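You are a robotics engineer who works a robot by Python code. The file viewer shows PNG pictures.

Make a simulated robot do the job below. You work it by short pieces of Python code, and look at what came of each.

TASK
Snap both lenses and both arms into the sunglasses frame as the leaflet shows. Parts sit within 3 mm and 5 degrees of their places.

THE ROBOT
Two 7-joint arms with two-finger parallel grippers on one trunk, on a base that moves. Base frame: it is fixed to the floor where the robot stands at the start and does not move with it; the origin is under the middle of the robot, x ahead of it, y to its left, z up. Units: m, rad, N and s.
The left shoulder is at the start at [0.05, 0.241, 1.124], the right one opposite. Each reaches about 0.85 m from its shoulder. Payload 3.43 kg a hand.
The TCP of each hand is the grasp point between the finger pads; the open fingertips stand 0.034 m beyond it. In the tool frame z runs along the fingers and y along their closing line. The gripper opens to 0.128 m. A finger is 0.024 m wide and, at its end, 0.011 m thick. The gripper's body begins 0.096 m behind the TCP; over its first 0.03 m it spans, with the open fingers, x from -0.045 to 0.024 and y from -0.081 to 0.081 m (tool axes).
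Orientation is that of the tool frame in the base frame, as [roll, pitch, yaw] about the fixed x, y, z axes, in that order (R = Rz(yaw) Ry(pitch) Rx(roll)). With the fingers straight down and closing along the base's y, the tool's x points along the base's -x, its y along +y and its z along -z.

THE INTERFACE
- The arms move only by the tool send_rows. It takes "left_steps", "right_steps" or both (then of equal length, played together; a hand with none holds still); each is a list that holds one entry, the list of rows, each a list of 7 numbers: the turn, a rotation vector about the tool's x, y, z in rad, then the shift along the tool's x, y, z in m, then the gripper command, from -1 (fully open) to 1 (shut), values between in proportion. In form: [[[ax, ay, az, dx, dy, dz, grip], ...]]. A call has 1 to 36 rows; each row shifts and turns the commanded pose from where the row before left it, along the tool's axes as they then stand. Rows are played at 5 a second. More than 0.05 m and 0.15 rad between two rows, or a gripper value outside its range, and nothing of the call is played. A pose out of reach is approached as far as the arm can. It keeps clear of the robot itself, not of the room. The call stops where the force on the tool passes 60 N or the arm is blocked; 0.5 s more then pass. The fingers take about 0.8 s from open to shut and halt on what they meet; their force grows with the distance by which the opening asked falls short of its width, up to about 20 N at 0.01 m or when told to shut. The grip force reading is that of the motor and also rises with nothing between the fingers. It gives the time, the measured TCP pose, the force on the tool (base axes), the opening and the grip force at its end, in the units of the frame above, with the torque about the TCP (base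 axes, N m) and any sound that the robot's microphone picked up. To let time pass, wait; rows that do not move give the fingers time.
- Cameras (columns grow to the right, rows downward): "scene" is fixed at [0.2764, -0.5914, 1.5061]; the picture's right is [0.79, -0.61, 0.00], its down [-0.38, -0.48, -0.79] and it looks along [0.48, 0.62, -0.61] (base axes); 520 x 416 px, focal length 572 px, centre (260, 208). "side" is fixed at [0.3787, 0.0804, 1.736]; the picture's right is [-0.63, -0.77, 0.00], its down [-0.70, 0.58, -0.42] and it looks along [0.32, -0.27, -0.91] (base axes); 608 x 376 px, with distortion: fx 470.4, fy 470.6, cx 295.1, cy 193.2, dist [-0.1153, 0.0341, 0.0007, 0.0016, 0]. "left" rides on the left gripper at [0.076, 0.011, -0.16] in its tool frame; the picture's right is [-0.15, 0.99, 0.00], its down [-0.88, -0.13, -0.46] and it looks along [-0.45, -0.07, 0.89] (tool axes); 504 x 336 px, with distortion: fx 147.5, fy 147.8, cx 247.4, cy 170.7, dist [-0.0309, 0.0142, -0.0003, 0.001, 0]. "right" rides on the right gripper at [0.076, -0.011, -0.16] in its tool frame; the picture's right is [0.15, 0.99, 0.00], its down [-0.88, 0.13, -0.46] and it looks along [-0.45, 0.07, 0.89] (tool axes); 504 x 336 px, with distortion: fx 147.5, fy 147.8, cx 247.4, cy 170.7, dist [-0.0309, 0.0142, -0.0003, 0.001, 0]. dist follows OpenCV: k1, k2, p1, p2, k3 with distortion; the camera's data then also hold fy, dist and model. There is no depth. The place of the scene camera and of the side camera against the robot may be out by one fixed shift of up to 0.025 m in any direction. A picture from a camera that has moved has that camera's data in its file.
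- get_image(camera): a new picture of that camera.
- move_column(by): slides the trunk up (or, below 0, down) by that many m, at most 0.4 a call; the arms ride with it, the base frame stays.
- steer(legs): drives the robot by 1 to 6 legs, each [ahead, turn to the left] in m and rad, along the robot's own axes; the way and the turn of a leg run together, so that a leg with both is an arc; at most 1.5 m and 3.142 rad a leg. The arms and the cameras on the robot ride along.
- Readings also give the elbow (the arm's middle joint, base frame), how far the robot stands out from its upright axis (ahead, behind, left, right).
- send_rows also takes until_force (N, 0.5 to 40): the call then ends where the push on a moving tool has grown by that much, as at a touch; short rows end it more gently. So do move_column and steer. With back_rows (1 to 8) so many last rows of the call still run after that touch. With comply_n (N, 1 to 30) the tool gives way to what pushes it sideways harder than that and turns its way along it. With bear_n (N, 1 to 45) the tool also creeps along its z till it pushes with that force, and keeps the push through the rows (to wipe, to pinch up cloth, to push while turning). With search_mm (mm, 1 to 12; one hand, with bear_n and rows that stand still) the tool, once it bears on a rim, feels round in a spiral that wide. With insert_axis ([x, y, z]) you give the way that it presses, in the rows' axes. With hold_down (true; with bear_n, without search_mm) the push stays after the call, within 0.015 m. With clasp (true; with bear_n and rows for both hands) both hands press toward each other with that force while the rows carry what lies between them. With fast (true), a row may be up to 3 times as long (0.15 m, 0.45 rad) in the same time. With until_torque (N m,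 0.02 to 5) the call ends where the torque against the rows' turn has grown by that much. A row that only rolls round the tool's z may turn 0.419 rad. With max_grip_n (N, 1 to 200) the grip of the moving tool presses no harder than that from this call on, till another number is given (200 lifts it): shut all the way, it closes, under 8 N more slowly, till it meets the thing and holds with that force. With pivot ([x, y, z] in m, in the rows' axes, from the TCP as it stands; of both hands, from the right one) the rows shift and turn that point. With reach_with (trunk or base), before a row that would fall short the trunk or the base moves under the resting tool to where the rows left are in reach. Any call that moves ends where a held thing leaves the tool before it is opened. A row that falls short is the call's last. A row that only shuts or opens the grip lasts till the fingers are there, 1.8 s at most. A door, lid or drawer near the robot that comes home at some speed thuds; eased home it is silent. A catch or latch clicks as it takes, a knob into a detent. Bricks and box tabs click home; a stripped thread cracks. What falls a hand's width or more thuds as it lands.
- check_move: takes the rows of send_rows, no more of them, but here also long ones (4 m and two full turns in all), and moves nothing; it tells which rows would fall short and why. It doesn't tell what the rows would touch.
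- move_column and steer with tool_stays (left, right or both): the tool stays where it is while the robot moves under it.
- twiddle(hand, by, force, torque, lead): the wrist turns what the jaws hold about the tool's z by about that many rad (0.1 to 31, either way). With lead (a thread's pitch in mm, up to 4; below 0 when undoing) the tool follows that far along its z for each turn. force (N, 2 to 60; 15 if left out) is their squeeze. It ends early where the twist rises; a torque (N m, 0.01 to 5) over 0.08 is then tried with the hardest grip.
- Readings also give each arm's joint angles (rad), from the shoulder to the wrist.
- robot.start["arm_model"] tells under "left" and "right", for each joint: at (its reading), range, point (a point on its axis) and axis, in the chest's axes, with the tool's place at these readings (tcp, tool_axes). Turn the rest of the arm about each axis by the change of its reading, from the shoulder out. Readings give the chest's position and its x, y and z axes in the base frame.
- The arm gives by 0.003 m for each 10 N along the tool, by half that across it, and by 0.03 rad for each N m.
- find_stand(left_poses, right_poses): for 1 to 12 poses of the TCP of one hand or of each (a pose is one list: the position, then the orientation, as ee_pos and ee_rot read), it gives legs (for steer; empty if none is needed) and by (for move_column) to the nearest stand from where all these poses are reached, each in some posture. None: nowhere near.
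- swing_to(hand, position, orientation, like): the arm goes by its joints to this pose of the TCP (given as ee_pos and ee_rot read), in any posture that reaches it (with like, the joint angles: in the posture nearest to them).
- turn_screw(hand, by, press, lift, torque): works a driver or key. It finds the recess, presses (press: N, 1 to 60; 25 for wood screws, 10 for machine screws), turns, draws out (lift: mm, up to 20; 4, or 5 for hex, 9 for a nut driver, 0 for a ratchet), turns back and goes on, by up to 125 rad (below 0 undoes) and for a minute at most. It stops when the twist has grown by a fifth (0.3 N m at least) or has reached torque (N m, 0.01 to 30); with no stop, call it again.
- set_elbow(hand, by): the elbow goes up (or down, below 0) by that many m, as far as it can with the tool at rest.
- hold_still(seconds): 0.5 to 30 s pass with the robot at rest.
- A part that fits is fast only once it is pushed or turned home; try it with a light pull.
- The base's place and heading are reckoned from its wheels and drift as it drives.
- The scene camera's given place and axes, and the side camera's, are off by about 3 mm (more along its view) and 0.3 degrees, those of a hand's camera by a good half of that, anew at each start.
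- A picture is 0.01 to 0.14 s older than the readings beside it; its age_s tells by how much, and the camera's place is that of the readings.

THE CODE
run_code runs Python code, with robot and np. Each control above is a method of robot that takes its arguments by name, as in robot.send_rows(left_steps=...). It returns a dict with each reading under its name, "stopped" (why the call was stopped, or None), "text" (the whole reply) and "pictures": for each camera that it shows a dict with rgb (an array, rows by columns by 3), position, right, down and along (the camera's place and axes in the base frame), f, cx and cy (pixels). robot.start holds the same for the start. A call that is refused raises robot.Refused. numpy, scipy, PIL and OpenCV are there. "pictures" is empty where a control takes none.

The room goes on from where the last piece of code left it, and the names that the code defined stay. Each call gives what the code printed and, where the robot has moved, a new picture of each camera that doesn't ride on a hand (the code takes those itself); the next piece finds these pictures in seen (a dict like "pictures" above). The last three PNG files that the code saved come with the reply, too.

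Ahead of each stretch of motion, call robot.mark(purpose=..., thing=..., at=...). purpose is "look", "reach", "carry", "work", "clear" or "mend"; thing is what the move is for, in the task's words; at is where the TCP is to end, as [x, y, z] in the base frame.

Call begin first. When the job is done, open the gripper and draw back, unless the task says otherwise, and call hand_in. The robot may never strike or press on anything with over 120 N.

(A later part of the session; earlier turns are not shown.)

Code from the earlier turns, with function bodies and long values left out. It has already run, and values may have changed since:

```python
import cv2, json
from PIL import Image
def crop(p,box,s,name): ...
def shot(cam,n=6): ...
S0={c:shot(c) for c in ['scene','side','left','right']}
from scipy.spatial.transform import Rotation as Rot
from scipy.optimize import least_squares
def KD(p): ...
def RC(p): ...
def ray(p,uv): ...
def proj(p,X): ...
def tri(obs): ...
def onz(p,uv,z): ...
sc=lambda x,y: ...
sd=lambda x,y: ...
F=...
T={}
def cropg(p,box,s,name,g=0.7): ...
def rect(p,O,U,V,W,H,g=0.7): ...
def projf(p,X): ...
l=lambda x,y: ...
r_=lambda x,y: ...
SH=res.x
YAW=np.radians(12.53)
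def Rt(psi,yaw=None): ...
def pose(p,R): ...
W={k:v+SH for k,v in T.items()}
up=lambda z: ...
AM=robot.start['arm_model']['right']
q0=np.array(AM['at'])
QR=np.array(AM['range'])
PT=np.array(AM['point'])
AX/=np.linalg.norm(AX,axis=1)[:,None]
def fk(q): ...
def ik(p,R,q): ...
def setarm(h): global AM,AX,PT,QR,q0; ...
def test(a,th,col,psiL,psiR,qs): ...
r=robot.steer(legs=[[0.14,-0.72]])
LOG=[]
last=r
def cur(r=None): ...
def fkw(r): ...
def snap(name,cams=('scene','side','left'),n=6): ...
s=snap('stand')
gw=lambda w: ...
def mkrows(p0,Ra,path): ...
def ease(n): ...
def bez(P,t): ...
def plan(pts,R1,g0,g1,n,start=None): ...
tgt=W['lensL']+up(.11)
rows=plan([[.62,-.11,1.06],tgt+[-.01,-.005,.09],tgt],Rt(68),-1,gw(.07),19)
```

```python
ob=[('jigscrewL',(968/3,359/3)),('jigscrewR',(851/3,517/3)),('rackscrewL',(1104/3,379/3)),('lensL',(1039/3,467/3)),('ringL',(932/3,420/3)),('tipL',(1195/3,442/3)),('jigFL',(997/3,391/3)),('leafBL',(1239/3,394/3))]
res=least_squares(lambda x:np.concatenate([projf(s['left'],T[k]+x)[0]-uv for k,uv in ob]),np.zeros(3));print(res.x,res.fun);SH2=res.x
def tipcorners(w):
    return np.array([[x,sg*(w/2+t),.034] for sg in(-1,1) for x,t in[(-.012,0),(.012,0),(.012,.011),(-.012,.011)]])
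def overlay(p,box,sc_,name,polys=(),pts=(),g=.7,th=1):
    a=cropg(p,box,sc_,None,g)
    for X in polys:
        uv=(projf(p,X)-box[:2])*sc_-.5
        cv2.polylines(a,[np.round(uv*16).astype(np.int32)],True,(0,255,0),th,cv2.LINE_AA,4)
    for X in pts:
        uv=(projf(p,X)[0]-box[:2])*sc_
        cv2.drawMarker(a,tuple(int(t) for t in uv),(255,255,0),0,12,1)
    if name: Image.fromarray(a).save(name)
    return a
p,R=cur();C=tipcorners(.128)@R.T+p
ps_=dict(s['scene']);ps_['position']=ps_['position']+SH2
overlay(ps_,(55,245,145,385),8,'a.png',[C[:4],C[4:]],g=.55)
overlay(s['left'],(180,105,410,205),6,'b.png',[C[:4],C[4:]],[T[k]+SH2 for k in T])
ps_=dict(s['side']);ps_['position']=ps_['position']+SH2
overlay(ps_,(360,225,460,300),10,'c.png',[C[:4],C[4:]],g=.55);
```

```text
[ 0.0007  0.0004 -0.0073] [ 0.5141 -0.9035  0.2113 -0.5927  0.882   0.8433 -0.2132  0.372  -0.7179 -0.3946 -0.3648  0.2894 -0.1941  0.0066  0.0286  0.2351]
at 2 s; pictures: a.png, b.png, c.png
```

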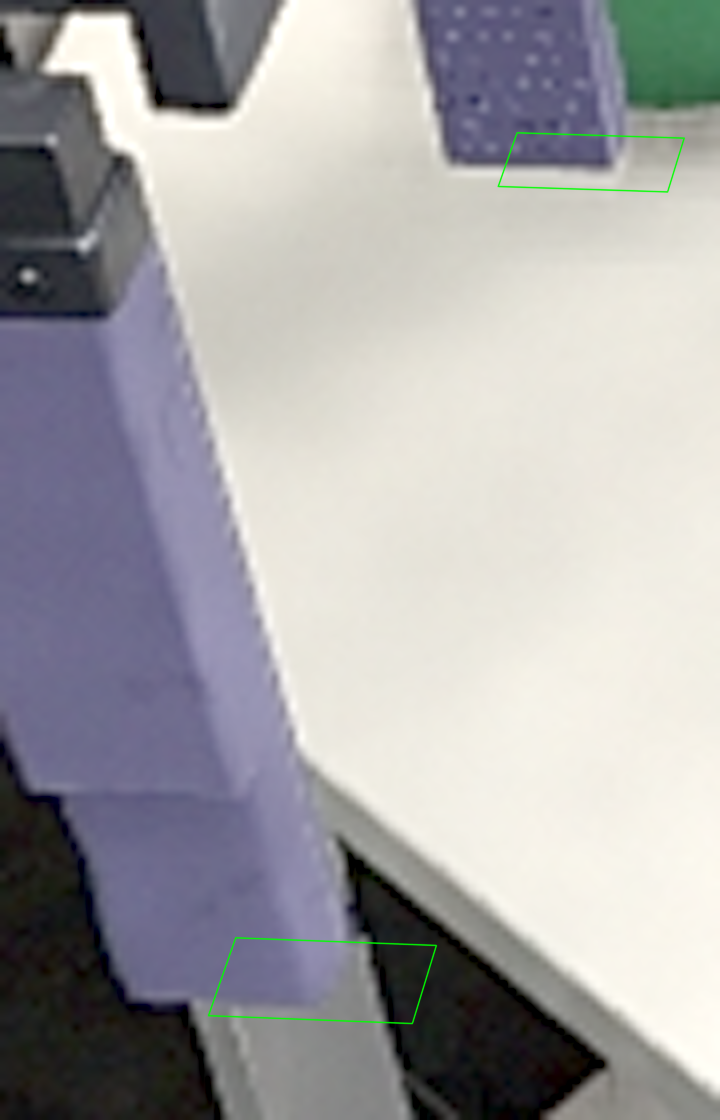

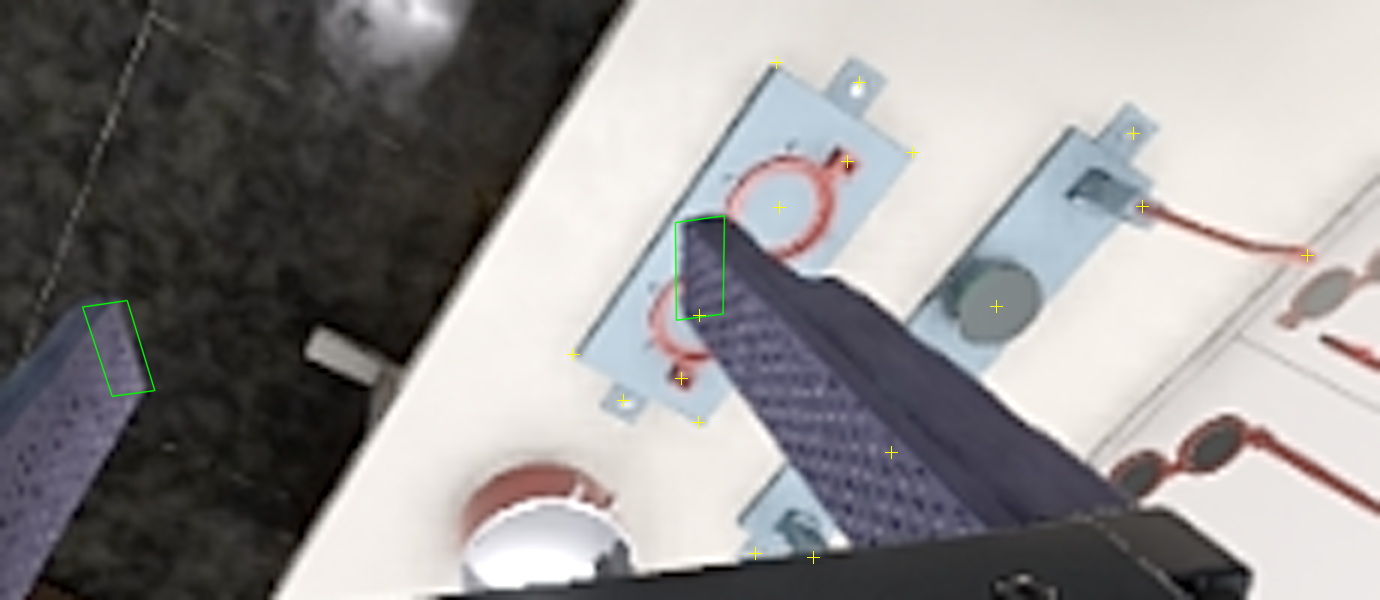

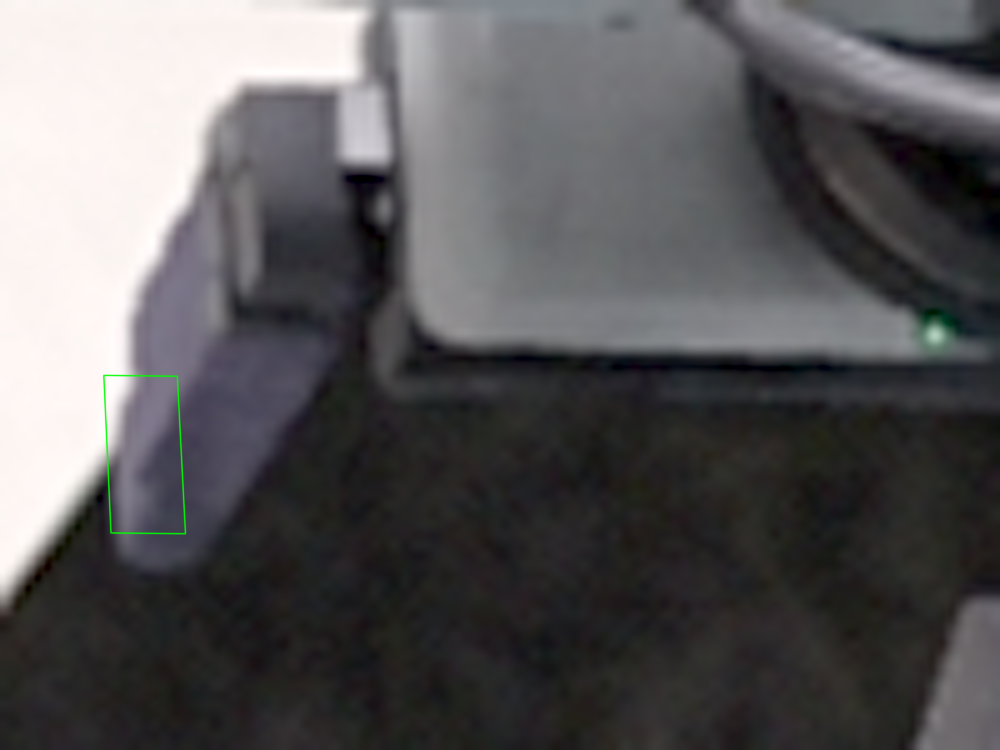

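```python
def send(rows,**k):
    global last
    last=robot.send_rows(left_steps=[rows],**k)
    print('\n'.join(t for t in last['text'].split('\n') if not t.startswith(('right','stands','chest axes','trunk'))));return last
W={k:v+SH2 for k,v in T.items()}
tgt=W['lensL']+up(.095)
robot.mark(purpose='reach',thing='left lens',at=[float(t) for t in W['lensL']+up(.031)])
rows=plan([[.62,-.11,1.06],tgt+[-.01,-.005,.10],tgt],Rt(68),-1,gw(.066),19)
send(rows);print(tgt,pose(tgt,Rt(68)))
s=snap('aboveLensL')
overlay(s['left'],(100,0,420,230),5,'a.png',[],[W[k] for k in W],g=.9)
cropg(s['scene'],(190,180,330,320),8,'b.png',.6);
```

```text
max row 0.144 0.0308
clock: 6.7
left_ee_pos: [0.7045, -0.0433, 0.9015]
left_ee_rot: [-3.138, 0.0, -1.733]
left_ft_force: [-0.2, -0.1, -0.4]
left_moment: [0.02, 0.02, 0.0]
left_gripper_width: 0.0663
left_gripper_force: 0.1
left_joint angles: [1.772, 1.218, -1.77, 1.812, -1.508, 1.545, -0.443]
left_elbow: [0.6007, 0.2404, 1.1455]
left joints allow a turn about the tool's z of: [2.443, -3.316]
robot x, y, heading: [0.1329, -0.0483, -0.704]
chest position: [0.1293, -0.0482, 1.1231]
[ 0.7046 -0.0429  0.9022] [0.7046120714643828, -0.042948237644680774, 0.9021573998876153, -3.141592653589793, 0.0, -1.7360790069587597]
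cam in tool [ 0.0751  0.0104 -0.1593] [-0.3528 -0.404   1.6845] fk-p [-0.0001 -0.0002  0.0002]
at 7 s; pictures: scene, side, a.png, b.png
```

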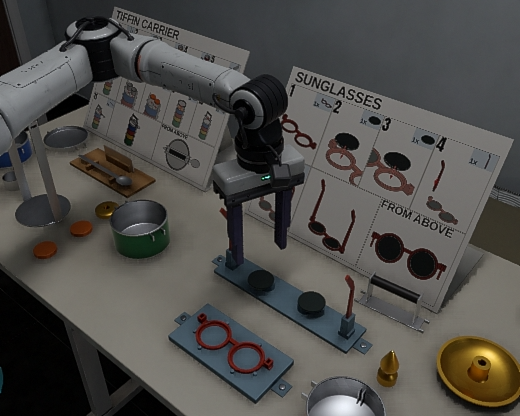

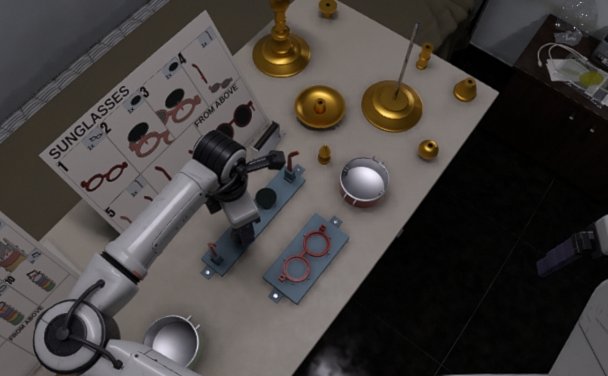

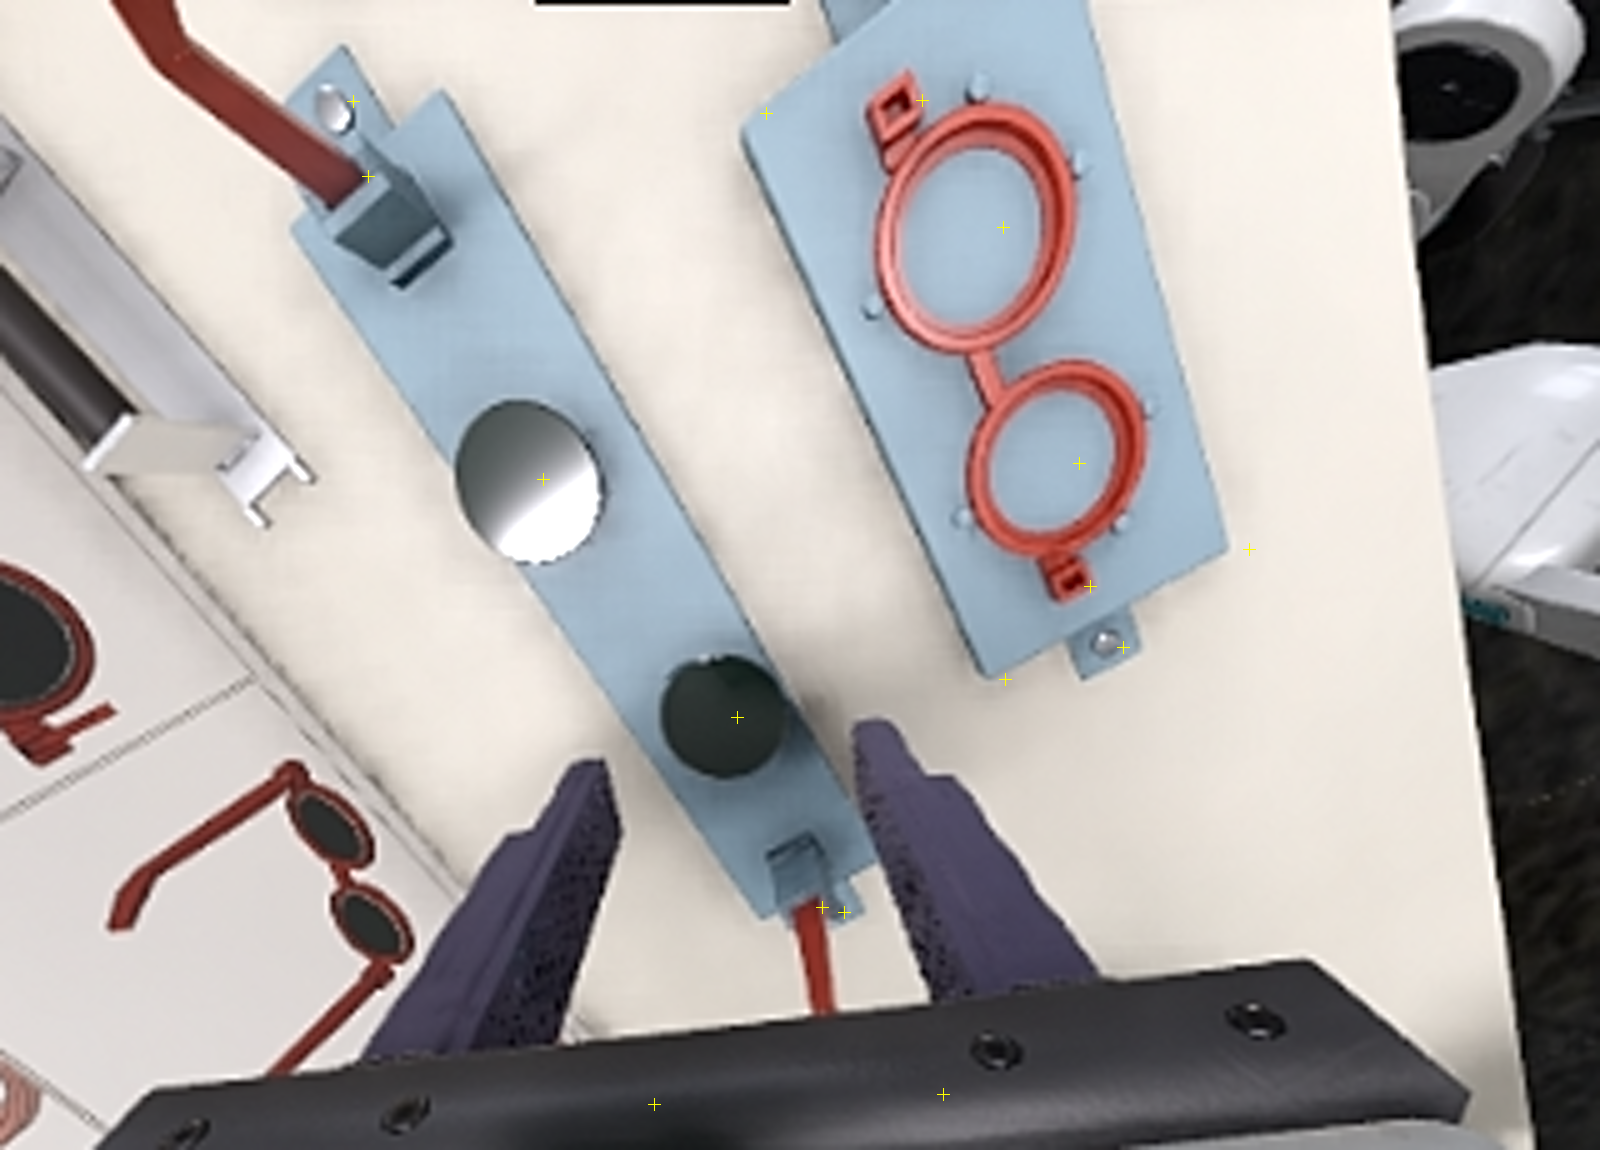

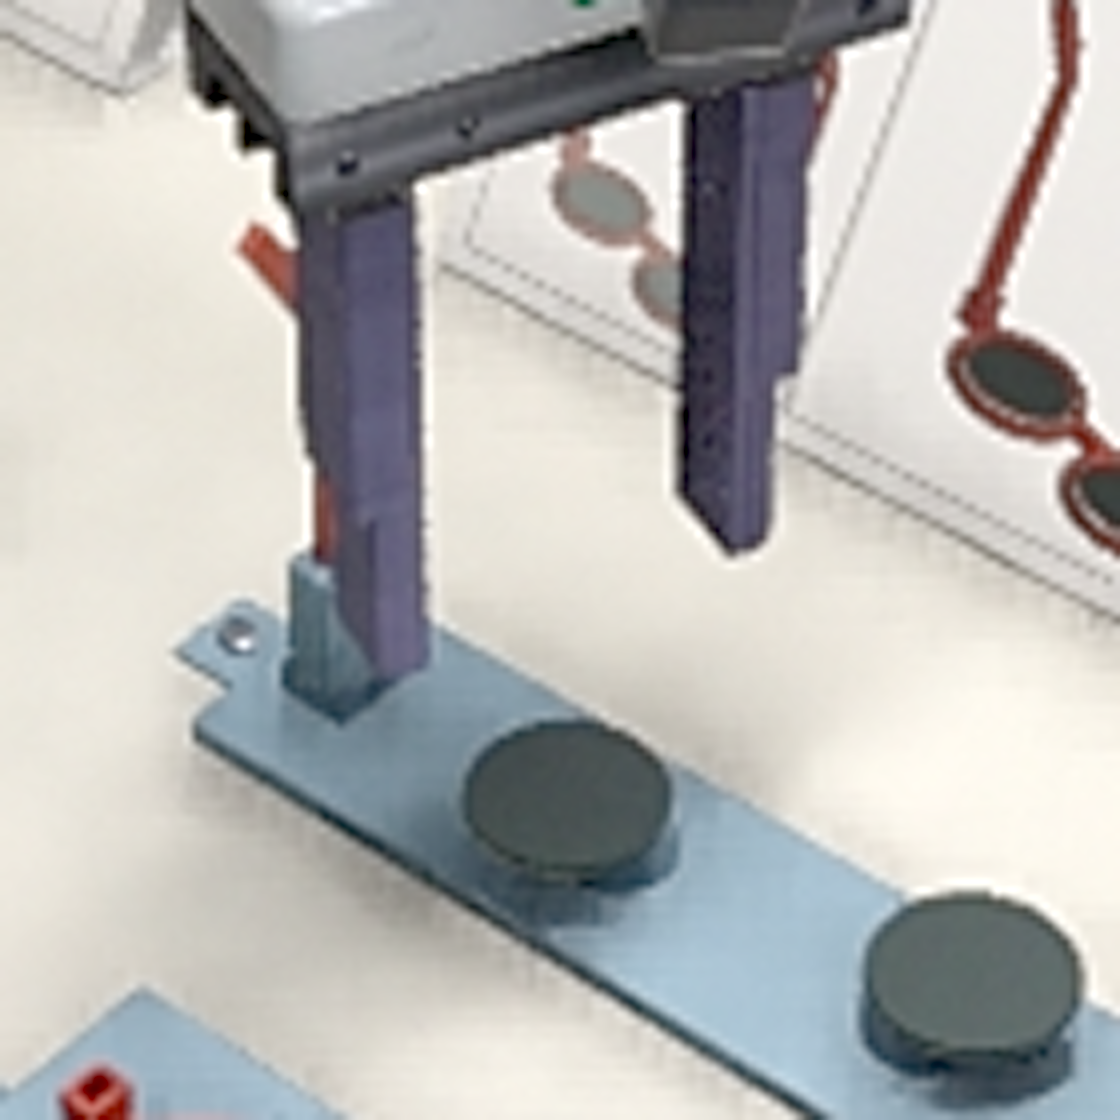

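```python
import time
def grid(a,box,sc_,step=5):
    a=a.copy()
    for x in range((box[0]//step+1)*step,box[2],step):
        X=int((x-box[0])*sc_);cv2.line(a,(X,0),(X,8),(255,0,255),1);cv2.putText(a,str(x),(X-12,20),0,.4,(255,0,255),1)
    for y in range((box[1]//step+1)*step,box[3],step):
        Y=int((y-box[1])*sc_);cv2.line(a,(0,Y),(8,Y),(255,0,255),1);cv2.putText(a,str(y),(10,Y+4),0,.4,(255,0,255),1)
    return a
cropg(s['left'],(200,120,290,195),14,'a.png',.6)
cropg(s['left'],(240,0,355,142),10,'b.png',1)
cropg(s['left'],(140,0,240,120),11,'c.png',1);
```

```text
at 7 s; pictures: a.png, b.png, c.png
```

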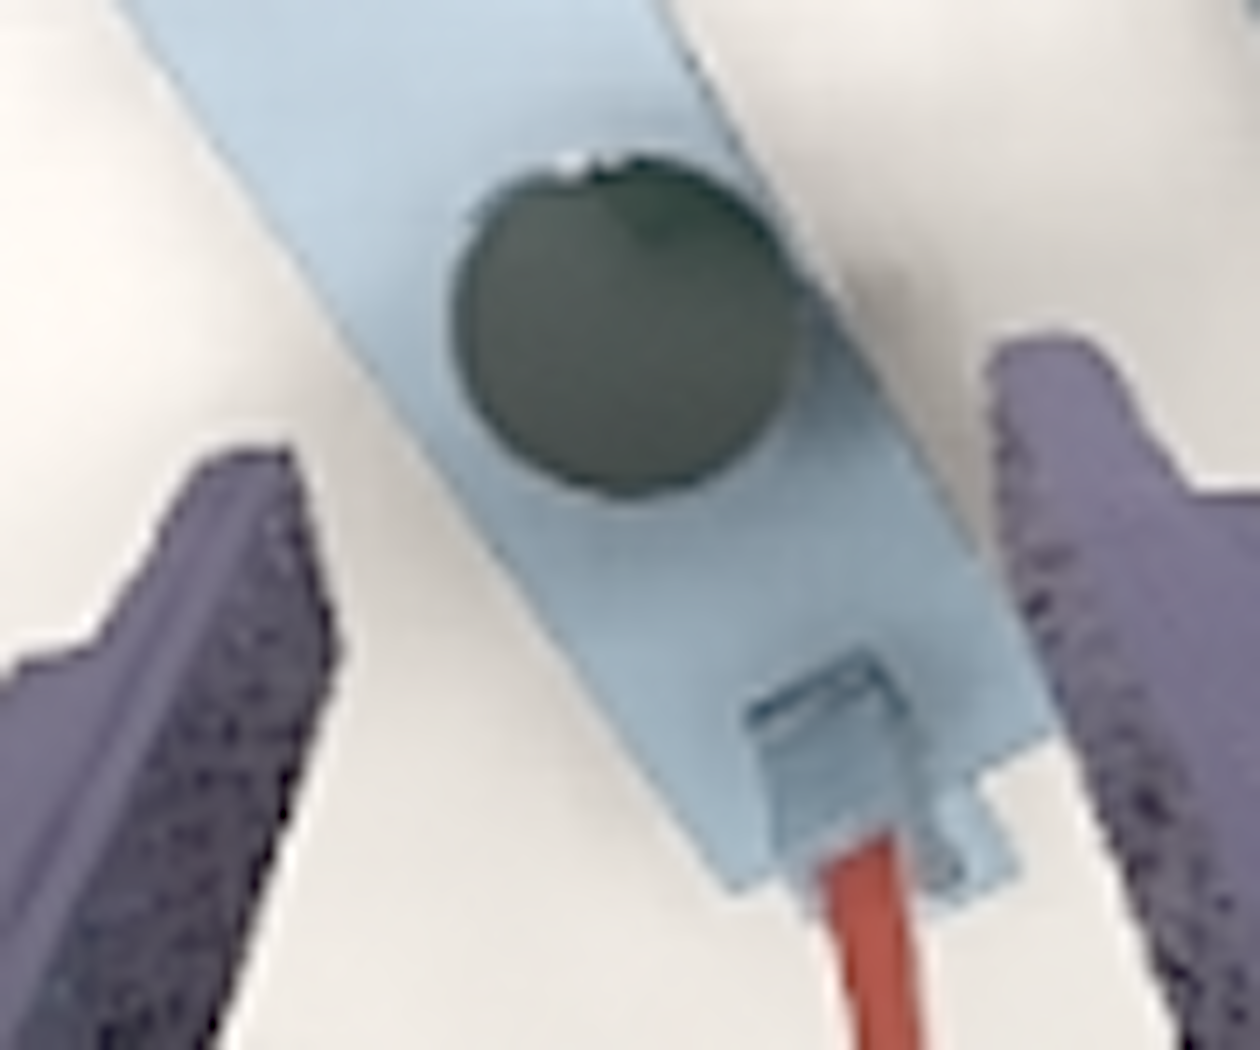

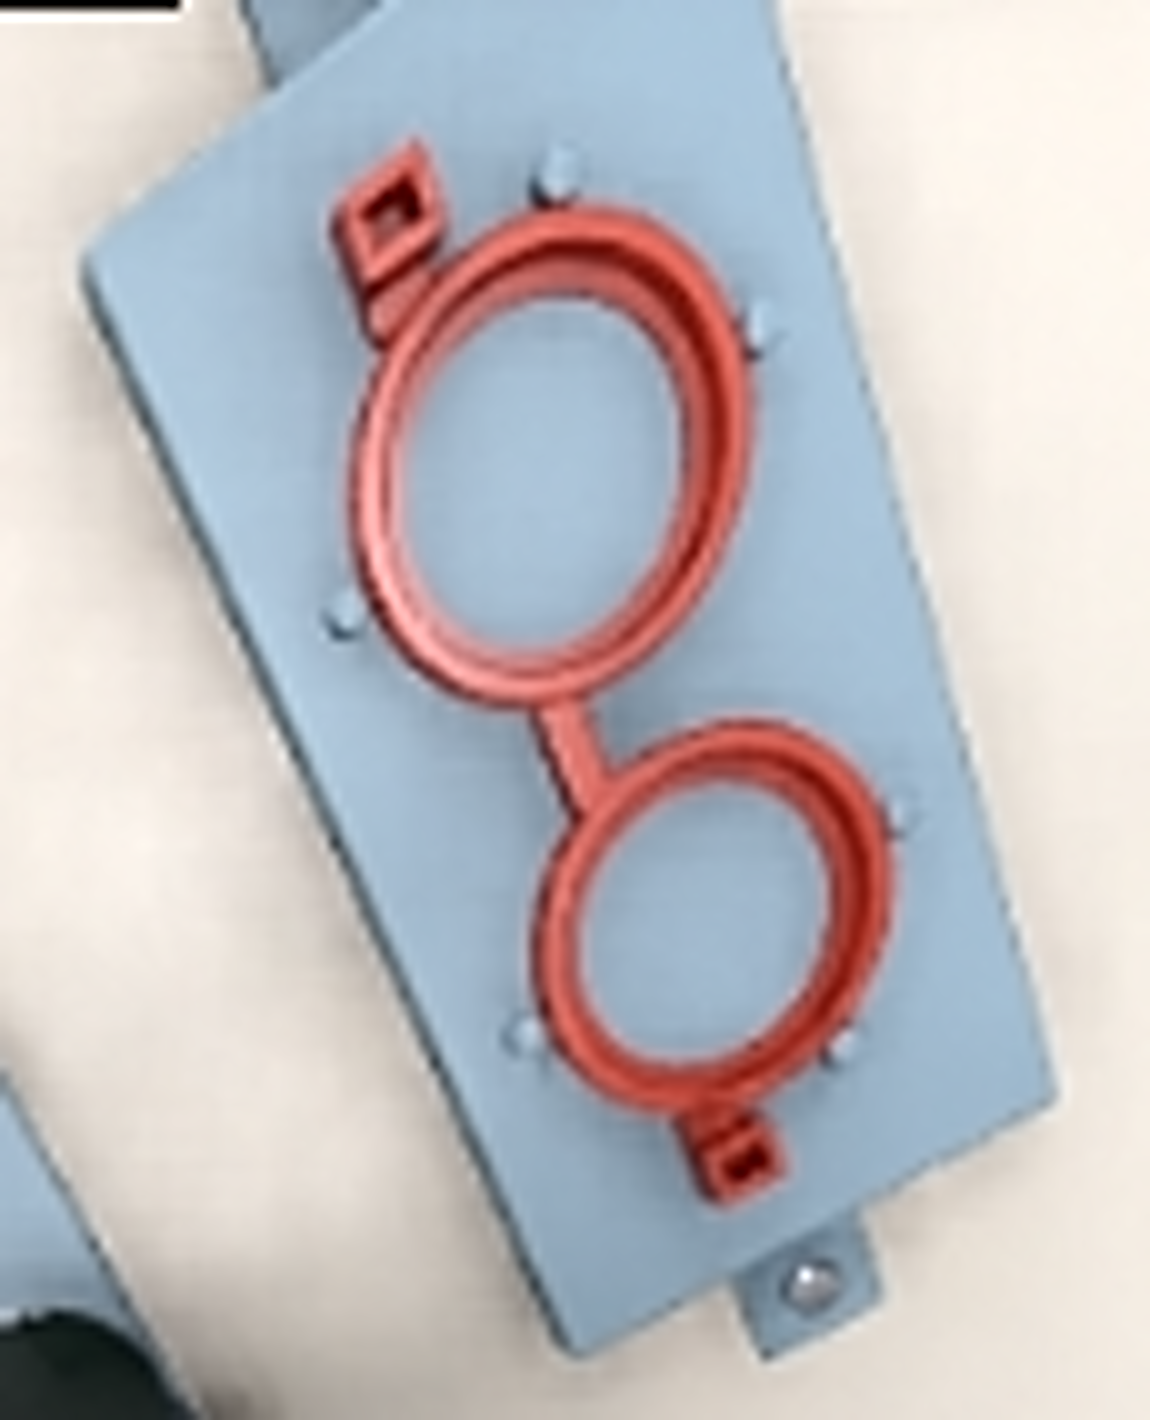

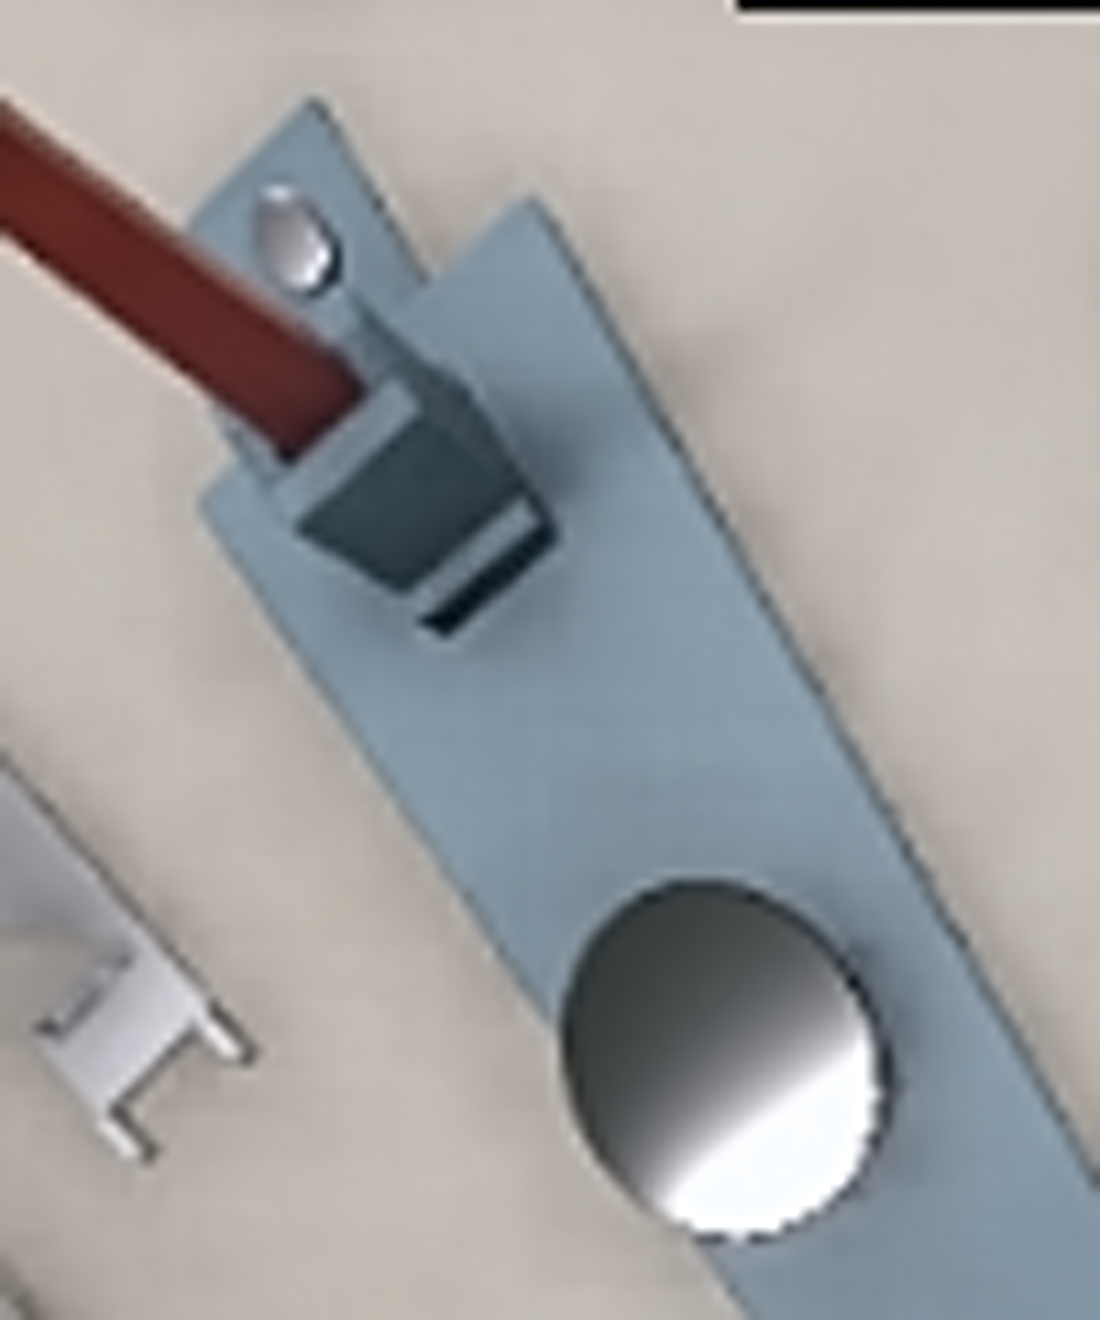

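```python
from scipy.ndimage import map_coordinates
V={};PRI={}
def par(n,v,s):
    v=np.atleast_1d(np.array(v,float));V[n]=v.copy();PRI[n]=(v.copy(),np.broadcast_to(np.array(s,float),v.shape).copy())
ex=lambda v:cv2.Rodrigues(np.array(v,float))[0]
Rz=lambda a:ex([0,0,a])
c0=(W['jigFL']+W['jigFR']+W['jigNL']+W['jigNR'])/4
loc=lambda X:Rz(YAW).T@(X-c0)
par('work',np.r_[c0+[.005,0,0],YAW],[.05,.05,.05,.1])
par('fix',np.r_[SH2+[.005,0,0],0],[.03,.03,.03,.03])
for c in['scene','side']:par(c,np.zeros(6),[.004]*3+[.005]*3)
par('he',np.zeros(6),[.0018]*3+[.004]*3)
par('foc',np.zeros(3),.002)
HE_R=ex([-0.351,-0.405,1.6833]);HE_t=np.array([.076,.011,-.16])
par('jig',[.044,.0895,-.010],.004)
par('frame',[*((loc(W['ringL'])+loc(W['ringR']))/2)[:2],0],[.003,.003,.01])
par('ring',[.0338,.028,.0065,.020,.002],.002) # half spacing,Ro,ztop,Rledge,zledge
par('sock',[.011,.0684,.0135,.006,.005],.002)
rk=(loc(W['rackscrewL'])+loc(W['rackscrewR']))/2
par('rack',[rk[0],rk[1],.025,.139,-.005],.004)
par('lensL',loc(W['lensL']),.005);par('lensR',loc(W['lensR'])[:2],.005);par('lens',[.0226,.003],.001)
par('fing',[.012,0,.034],[.0006,.0005,.0003])
def wk(V,X): return np.atleast_2d(X)@Rz(V['work'][3]).T+V['work'][:3]
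def fr(V,X,k='frame'): return wk(V,np.atleast_2d(X)@Rz(V[k][2]).T+[*V[k][:2],0])
SN={}
def addsnap(s):
    SN[s['name']]=s;p,R=cur(s['r']);p2,R2=fkw(s['r'])
    s['p']=(p+p2)/2;s['R']=Rot.from_matrix([R,R2,R2]).mean().as_matrix();s['w']=s['r']['left_gripper_width']
    par('t_'+s['name'],np.zeros(6),[.0004]*3+[.0012]*3)
def tool(V,n): d=V['t_'+n];s=SN[n];return s['p']+d[:3],ex(d[3:])@s['R']
def cam(V,n,c):
    p=dict((S0 if n=='0' else SN[n])[c]);k=1+V['foc'][['scene','side','left'].index(c)];p['fy']=p.get('fy',p['f'])*k;p['f']*=k
    if c=='left':
        t,R=tool(V,n);p['position']=t+R@(HE_t+V['he'][:3]);M=R@ex(V['he'][3:])@HE_R
    else:
        Q=Rz(V['fix'][3]);pv=np.array([.6,-.1,.8]);p['position']=Q@(S0[c]['position']+V[c][:3]-pv)+pv+V['fix'][:3];M=Q@ex(V[c][3:])@RC(S0[c]).T
    p['right'],p['down'],p['along']=M.T;return p
for s_ in LOG:addsnap(s_)
def circ(c,r,n=60,sg=1):
    a=np.arange(n)*2*np.pi/n;N=np.c_[np.cos(a),np.sin(a)];return np.array(c[:2])+r*N,N*sg
def rectO(c,a,b,na,nb,m=.85):
    ta=np.linspace(-m,m,na);tb=np.linspace(-m,m,nb);Pp=[];N=[]
    for sg in(-1,1):
        Pp+=[np.c_[ta*a,ta*0+sg*b],np.c_[tb*0+sg*a,tb*b]];N+=[np.tile([0,sg],(na,1)),np.tile([sg,0],(nb,1))]
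    return np.vstack(Pp)+c[:2],np.vstack(N)*1.
def prism(tf,PN,zt,zb):
    P_,N=PN;o=np.ones((len(P_),1));A=tf(np.c_[P_,o*zt]);return A,tf(np.c_[P_,o*zb]),tf(np.c_[P_+N,o*zt])-A,tf(np.c_[P_+N[:,::-1]*[-1,1],o*zt])-A
def shape(V,k,n=None):
    w=lambda X:wk(V,X);f=lambda X:fr(V,X,SN[n].get('frame','frame') if n in SN else 'frame');sg=1 if k[-1]=='L' else -1;g=V['ring']
    if k=='jig':return prism(w,rectO([0,0],*V['jig'][:2],14,24),0,V['jig'][2])
    if k=='rack':return prism(w,rectO(V['rack'],*V['rack'][2:4],10,36,.92),V['rack'][4],V['jig'][2])
    if k[:4]=='lens':return prism(w,circ(V[k],V['lens'][0]),V['lensL'][2],V['lensL'][2]-V['lens'][1])
    if k[:4]=='ring':return prism(f,circ([0,sg*g[0]],g[1]),g[2],0)
    if k[:4]=='hole':return prism(f,circ([0,sg*g[0]],g[3],50,-1),g[4],0)
    if k[:4]=='sock':q=V['sock'];return prism(f,rectO([q[0],sg*q[1]],q[3],q[4],5,5,.6),q[2],0)
    return EXTRA[k](V,n)
EXTRA={}
CH={'jig':[1,0,0],'rac':[1,0,0],'len':[.3,.4,.3],'rin':[0,.5,.5],'hol':[0,.5,.5],'soc':[0,.5,.5]}
def findedges(n,c,k,rng=1.5,ch=None,mask=None):
    p=cam(V,n,c);A,B,N,Tg=shape(V,k,n);front=((p['position']-A)*N).sum(1)>0;X=np.where(front[:,None],B,A)
    uv=projf(p,X);t=projf(p,X+Tg*1e-4)-uv;nn=t[:,::-1]*[1,-1];nn/=np.linalg.norm(nn,axis=1)[:,None];nn*=np.sign(((projf(p,X+N*1e-4)-uv)*nn).sum(1))[:,None]
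    im=p['f32']@np.array(ch if ch is not None else CH[k[:3]],float);d=np.arange(-rng-.6,rng+.61,.05)
    Q=uv[:,None]+d[None,:,None]*nn[:,None]-.5;I=map_coordinates(im,[Q[...,1],Q[...,0]],order=3,mode='nearest')
    G=I[:,24:]-I[:,:-24];dd=d[12:-12];j=G.argmax(1);gm=G.max(1)
    ok=(j>0)&(j<len(dd)-1)&(gm>max(8,.45*np.median(gm)))&(uv[:,1]>3)&(uv[:,0]>3)&(uv[:,0]<im.shape[1]-3)&(uv[:,1]<im.shape[0]-3)
    if k[:4]=='sock':ok&=~front
    if n!='0':ok&=~occl(p,n,X)
    if mask is not None:ok&=mask(uv,X,front)
    return dict(n=n,c=c,k=k,front=front,ok=ok,uv=uv+dd[j][:,None]*nn,nn=nn)
def occl(p,n,X,m=.002):
    t,R=tool(V,n);o=R.T@(p['position']-t);Y=(X-t)@R;w=SN[n]['w']/2;out=np.zeros(len(X),bool)
    bx=[([-.012,w,-.1],[.012,w+.011,.034]),([-.012,-w-.011,-.1],[.012,-w,.034]),([-.014,w,-.1],[.014,w+.02,.005]),([-.014,-w-.02,-.1],[.014,-w,.005]),([-.045,-.083,-.15],[.027,.083,-.102])]+SN[n].get('occ',[])
    for lo,hi in bx:
        a=(np.array(lo)-m-o)/(Y-o);b=(np.array(hi)+m-o)/(Y-o);t0=np.minimum(a,b).max(1);t1=np.maximum(a,b).min(1);out|=(t0<t1)&(t1>0)&(t0<1.02)
    return out
PO=[] # point obs (n,c,key,uv,sigma)
def point(V,k,n):
    if isinstance(k,tuple):
        t,R=tool(V,n);g=V['fing'];return t+R@[k[0]*g[0],k[1]*(SN[n]['w']/2+g[1]),g[2]]
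    if k[:4]=='sock':q=V['sock'];return fr(V,[q[0],q[1]*(1 if k[-1]=='L' else -1),q[2]],SN[n].get('frame','frame') if n in SN else 'frame')[0]
    return wk(V,V['p_'+k])[0]
for k in['jigscrewL','jigscrewR','rackscrewL','rackscrewR','tipL','tipR','leafBL','sockL','sockR','leafTL','leafTR']:
    if k[:4]!='sock':par('p_'+k,loc(W[k]),.02)
    PO+=[('0','scene',k,F[k][0],.4),('0','side',k,F[k][1],.4)]
PO+=[('stand','left',k,uv,.5) for k,uv in ob if 'p_'+k in V]
n='aboveLensL'
PO+=[(n,'left','rackscrewR',(140+293/11,238/11),.4),(n,'left','jigscrewL',(240+81.2,128.5),.4),(n,'left','sockR',(240+38.8,20.8),.4),(n,'left','sockL',(240+74.5,116.5),.4)]
PO+=[(n,'left',k,(200+x/14,120+y/14),.4) for k,x,y in[((1,-1),292,444),((-1,-1),345,648),((1,1),987,342)]]
PO+=[('stand','left',k,(180+x/6,105+y/6),.6) for k,x,y in[((1,-1),117,300),((-1,-1),146,390),((1,1),682,218),((-1,1),683,313)]]
PO+=[('stand','scene',(1,1),(55+449/8,245+163/8),.4),('stand','scene',(-1,1),(55+614/8,245+168/8),.6),(n,'scene',(-1,-1),(190+677/8,180+492/8),.4),(n,'scene',(1,-1),(190+729/8,180+556/8),.4),(n,'scene',(1,1),(190+431/8,180+668/8),.4)]
ED=[]
def resid(V,ED,PO,split=False):
    C={};out=[]
    def gc(n,c):
        if c!='left':n='0'
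        if (n,c) not in C:C[n,c]=cam(V,n,c)
        return C[n,c]
    for n,c,k,uv,sg in PO:out.append((projf(gc(n,c),point(V,k,n))[0]-uv)/sg)
    for e in ED:
        A,B,_,_=shape(V,e['k'],e['n']);X=np.where(e['front'][:,None],B,A)[e['ok']]
        b=V.get('b_'+e['c']+e['k'][:3],[0])[0]
        out.append((((projf(gc(e['n'],e['c']),X)-e['uv'][e['ok']])*e['nn'][e['ok']]).sum(1)+b)/.35 if len(X) else np.zeros(0))
    return out if split else np.concatenate(out)
def solve(ED,PO,free=None):
    global COV
    free=free or list(V);sg=np.concatenate([PRI[k][1] for k in free]);mu=np.concatenate([PRI[k][0] for k in free]);ix=np.cumsum([0]+[len(V[k]) for k in free])
    def un(x):
        U=dict(V);y=mu+x*sg
        for i,k in enumerate(free):U[k]=y[ix[i]:ix[i+1]]
        return U
    def f(x):
        r=resid(un(x),ED,PO);return np.r_[np.sign(r)*np.sqrt(2*np.log1p(r*r/2)),x]
    r=least_squares(f,(np.concatenate([V[k] for k in free])-mu)/sg,max_nfev=25,ftol=1e-5,x_scale='jac');V.update(un(r.x))
    sd_=np.sqrt(np.diag(np.linalg.inv(r.jac.T@r.jac)))*sg;COV={k:sd_[ix[i]:ix[i+1]] for i,k in enumerate(free)};return r.cost
t0=time.time()
print(solve([],PO,['work','fix']),solve([],PO,[k for k in V if k!='work' and k[:2]!='p_' and k not in('frame','sock')]))
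for o,r_ in zip(PO,resid(V,[],PO,True)):print(o[:3],(r_*o[4]).round(2))
def show(n,c,box,sc_,name,ks,ED=(),g=.8):
    p=cam(V,n,c);a=cropg(p,box,sc_,None,g)
    for k in ks:
        A,B,N,_=shape(V,k,n);fr_=((p['position']-A)*N).sum(1)>0
        for X,col in[(np.where(fr_[:,None],B,A),(0,255,0)),(A[fr_],(0,255,255))]:
            if len(X):
                for uv in (projf(p,X)-box[:2])*sc_:cv2.circle(a,(int(uv[0]),int(uv[1])),2,col,-1)
    for e in ED:
        if e['n']==n and e['c']==c:
            for uv in (e['uv'][e['ok']]-box[:2])*sc_:cv2.circle(a,(int(uv[0]),int(uv[1])),1,(255,0,255),-1)
    if name:Image.fromarray(a).save(name)
    return a
KS=['jig','rack','lensL','lensR','ringL','ringR','holeL','holeR','sockL','sockR']
show(n,'left',(140,0,360,200),6,'a.png',KS);show('0','scene',(160,245,380,410),6,'b.png',KS);print(time.time()-t0)
```

```text
40.813313036377835 17.82904839518402
('0', 'scene', 'jigscrewL') [ 0.19 -0.07]
('0', 'side', 'jigscrewL') [-0.01  0.18]
('0', 'scene', 'jigscrewR') [ 0.05 -0.05]
('0', 'side', 'jigscrewR') [0.01 0.07]
('0', 'scene', 'rackscrewL') [ 0.11 -0.01]
('0', 'side', 'rackscrewL') [-0.07  0.08]
('0', 'scene', 'rackscrewR') [-0.17  0.09]
('0', 'side', 'rackscrewR') [-0.03 -0.12]
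('0', 'scene', 'tipL') [0.04 0.  ]
('0', 'side', 'tipL') [-0.08 -0.05]
('0', 'scene', 'tipR') [-0.2   0.07]
('0', 'side', 'tipR') [-0.02 -0.21]
('0', 'scene', 'leafBL') [-0.16  0.18]
('0', 'side', 'leafBL') [-0.19 -0.23]
('0', 'scene', 'sockL') [0.15 0.06]
('0', 'side', 'sockL') [ 0.16 -0.  ]
('0', 'scene', 'sockR') [ 0.27 -0.04]
('0', 'side', 'sockR') [ 0.03 -0.1 ]
('0', 'scene', 'leafTL') [ 0.34 -0.19]
('0', 'side', 'leafTL') [0.05 0.23]
('0', 'scene', 'leafTR') [ 0.16 -0.23]
('0', 'side', 'leafTR') [0.14 0.12]
('stand', 'left', 'jigscrewL') [-0.13 -0.19]
('stand', 'left', 'jigscrewR') [0.37 0.13]
('stand', 'left', 'rackscrewL') [0.3  0.87]
('stand', 'left', 'tipL') [-1.19  0.62]
('stand', 'left', 'leafBL') [-0.44 -0.38]
('aboveLensL', 'left', 'rackscrewR') [0.14 0.48]
('aboveLensL', 'left', 'jigscrewL') [ 0.37 -0.3 ]
('aboveLensL', 'left', 'sockR') [-0.03 -0.81]
('aboveLensL', 'left', 'sockL') [ 0.04 -0.63]
('aboveLensL', 'left', (1, -1)) [ 0.18 -0.09]
('aboveLensL', 'left', (-1, -1)) [0.06 0.61]
('aboveLensL', 'left', (1, 1)) [-0.1   0.16]
('stand', 'left', (1, -1)) [-0.03 -0.25]
('stand', 'left', (-1, -1)) [-0.2  -0.31]
('stand', 'left', (1, 1)) [-0.21  0.02]
('stand', 'left', (-1, 1)) [-0.27  0.43]
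('stand', 'scene', (1, 1)) [ 0.06 -0.08]
('stand', 'scene', (-1, 1)) [0.13 0.13]
('aboveLensL', 'scene', (-1, -1)) [-0.9   0.11]
('aboveLensL', 'scene', (1, -1)) [-0.48  0.48]
('aboveLensL', 'scene', (1, 1)) [-0.37 -0.2 ]
5.952000379562378
at 7 s; pictures: a.png, b.png
```

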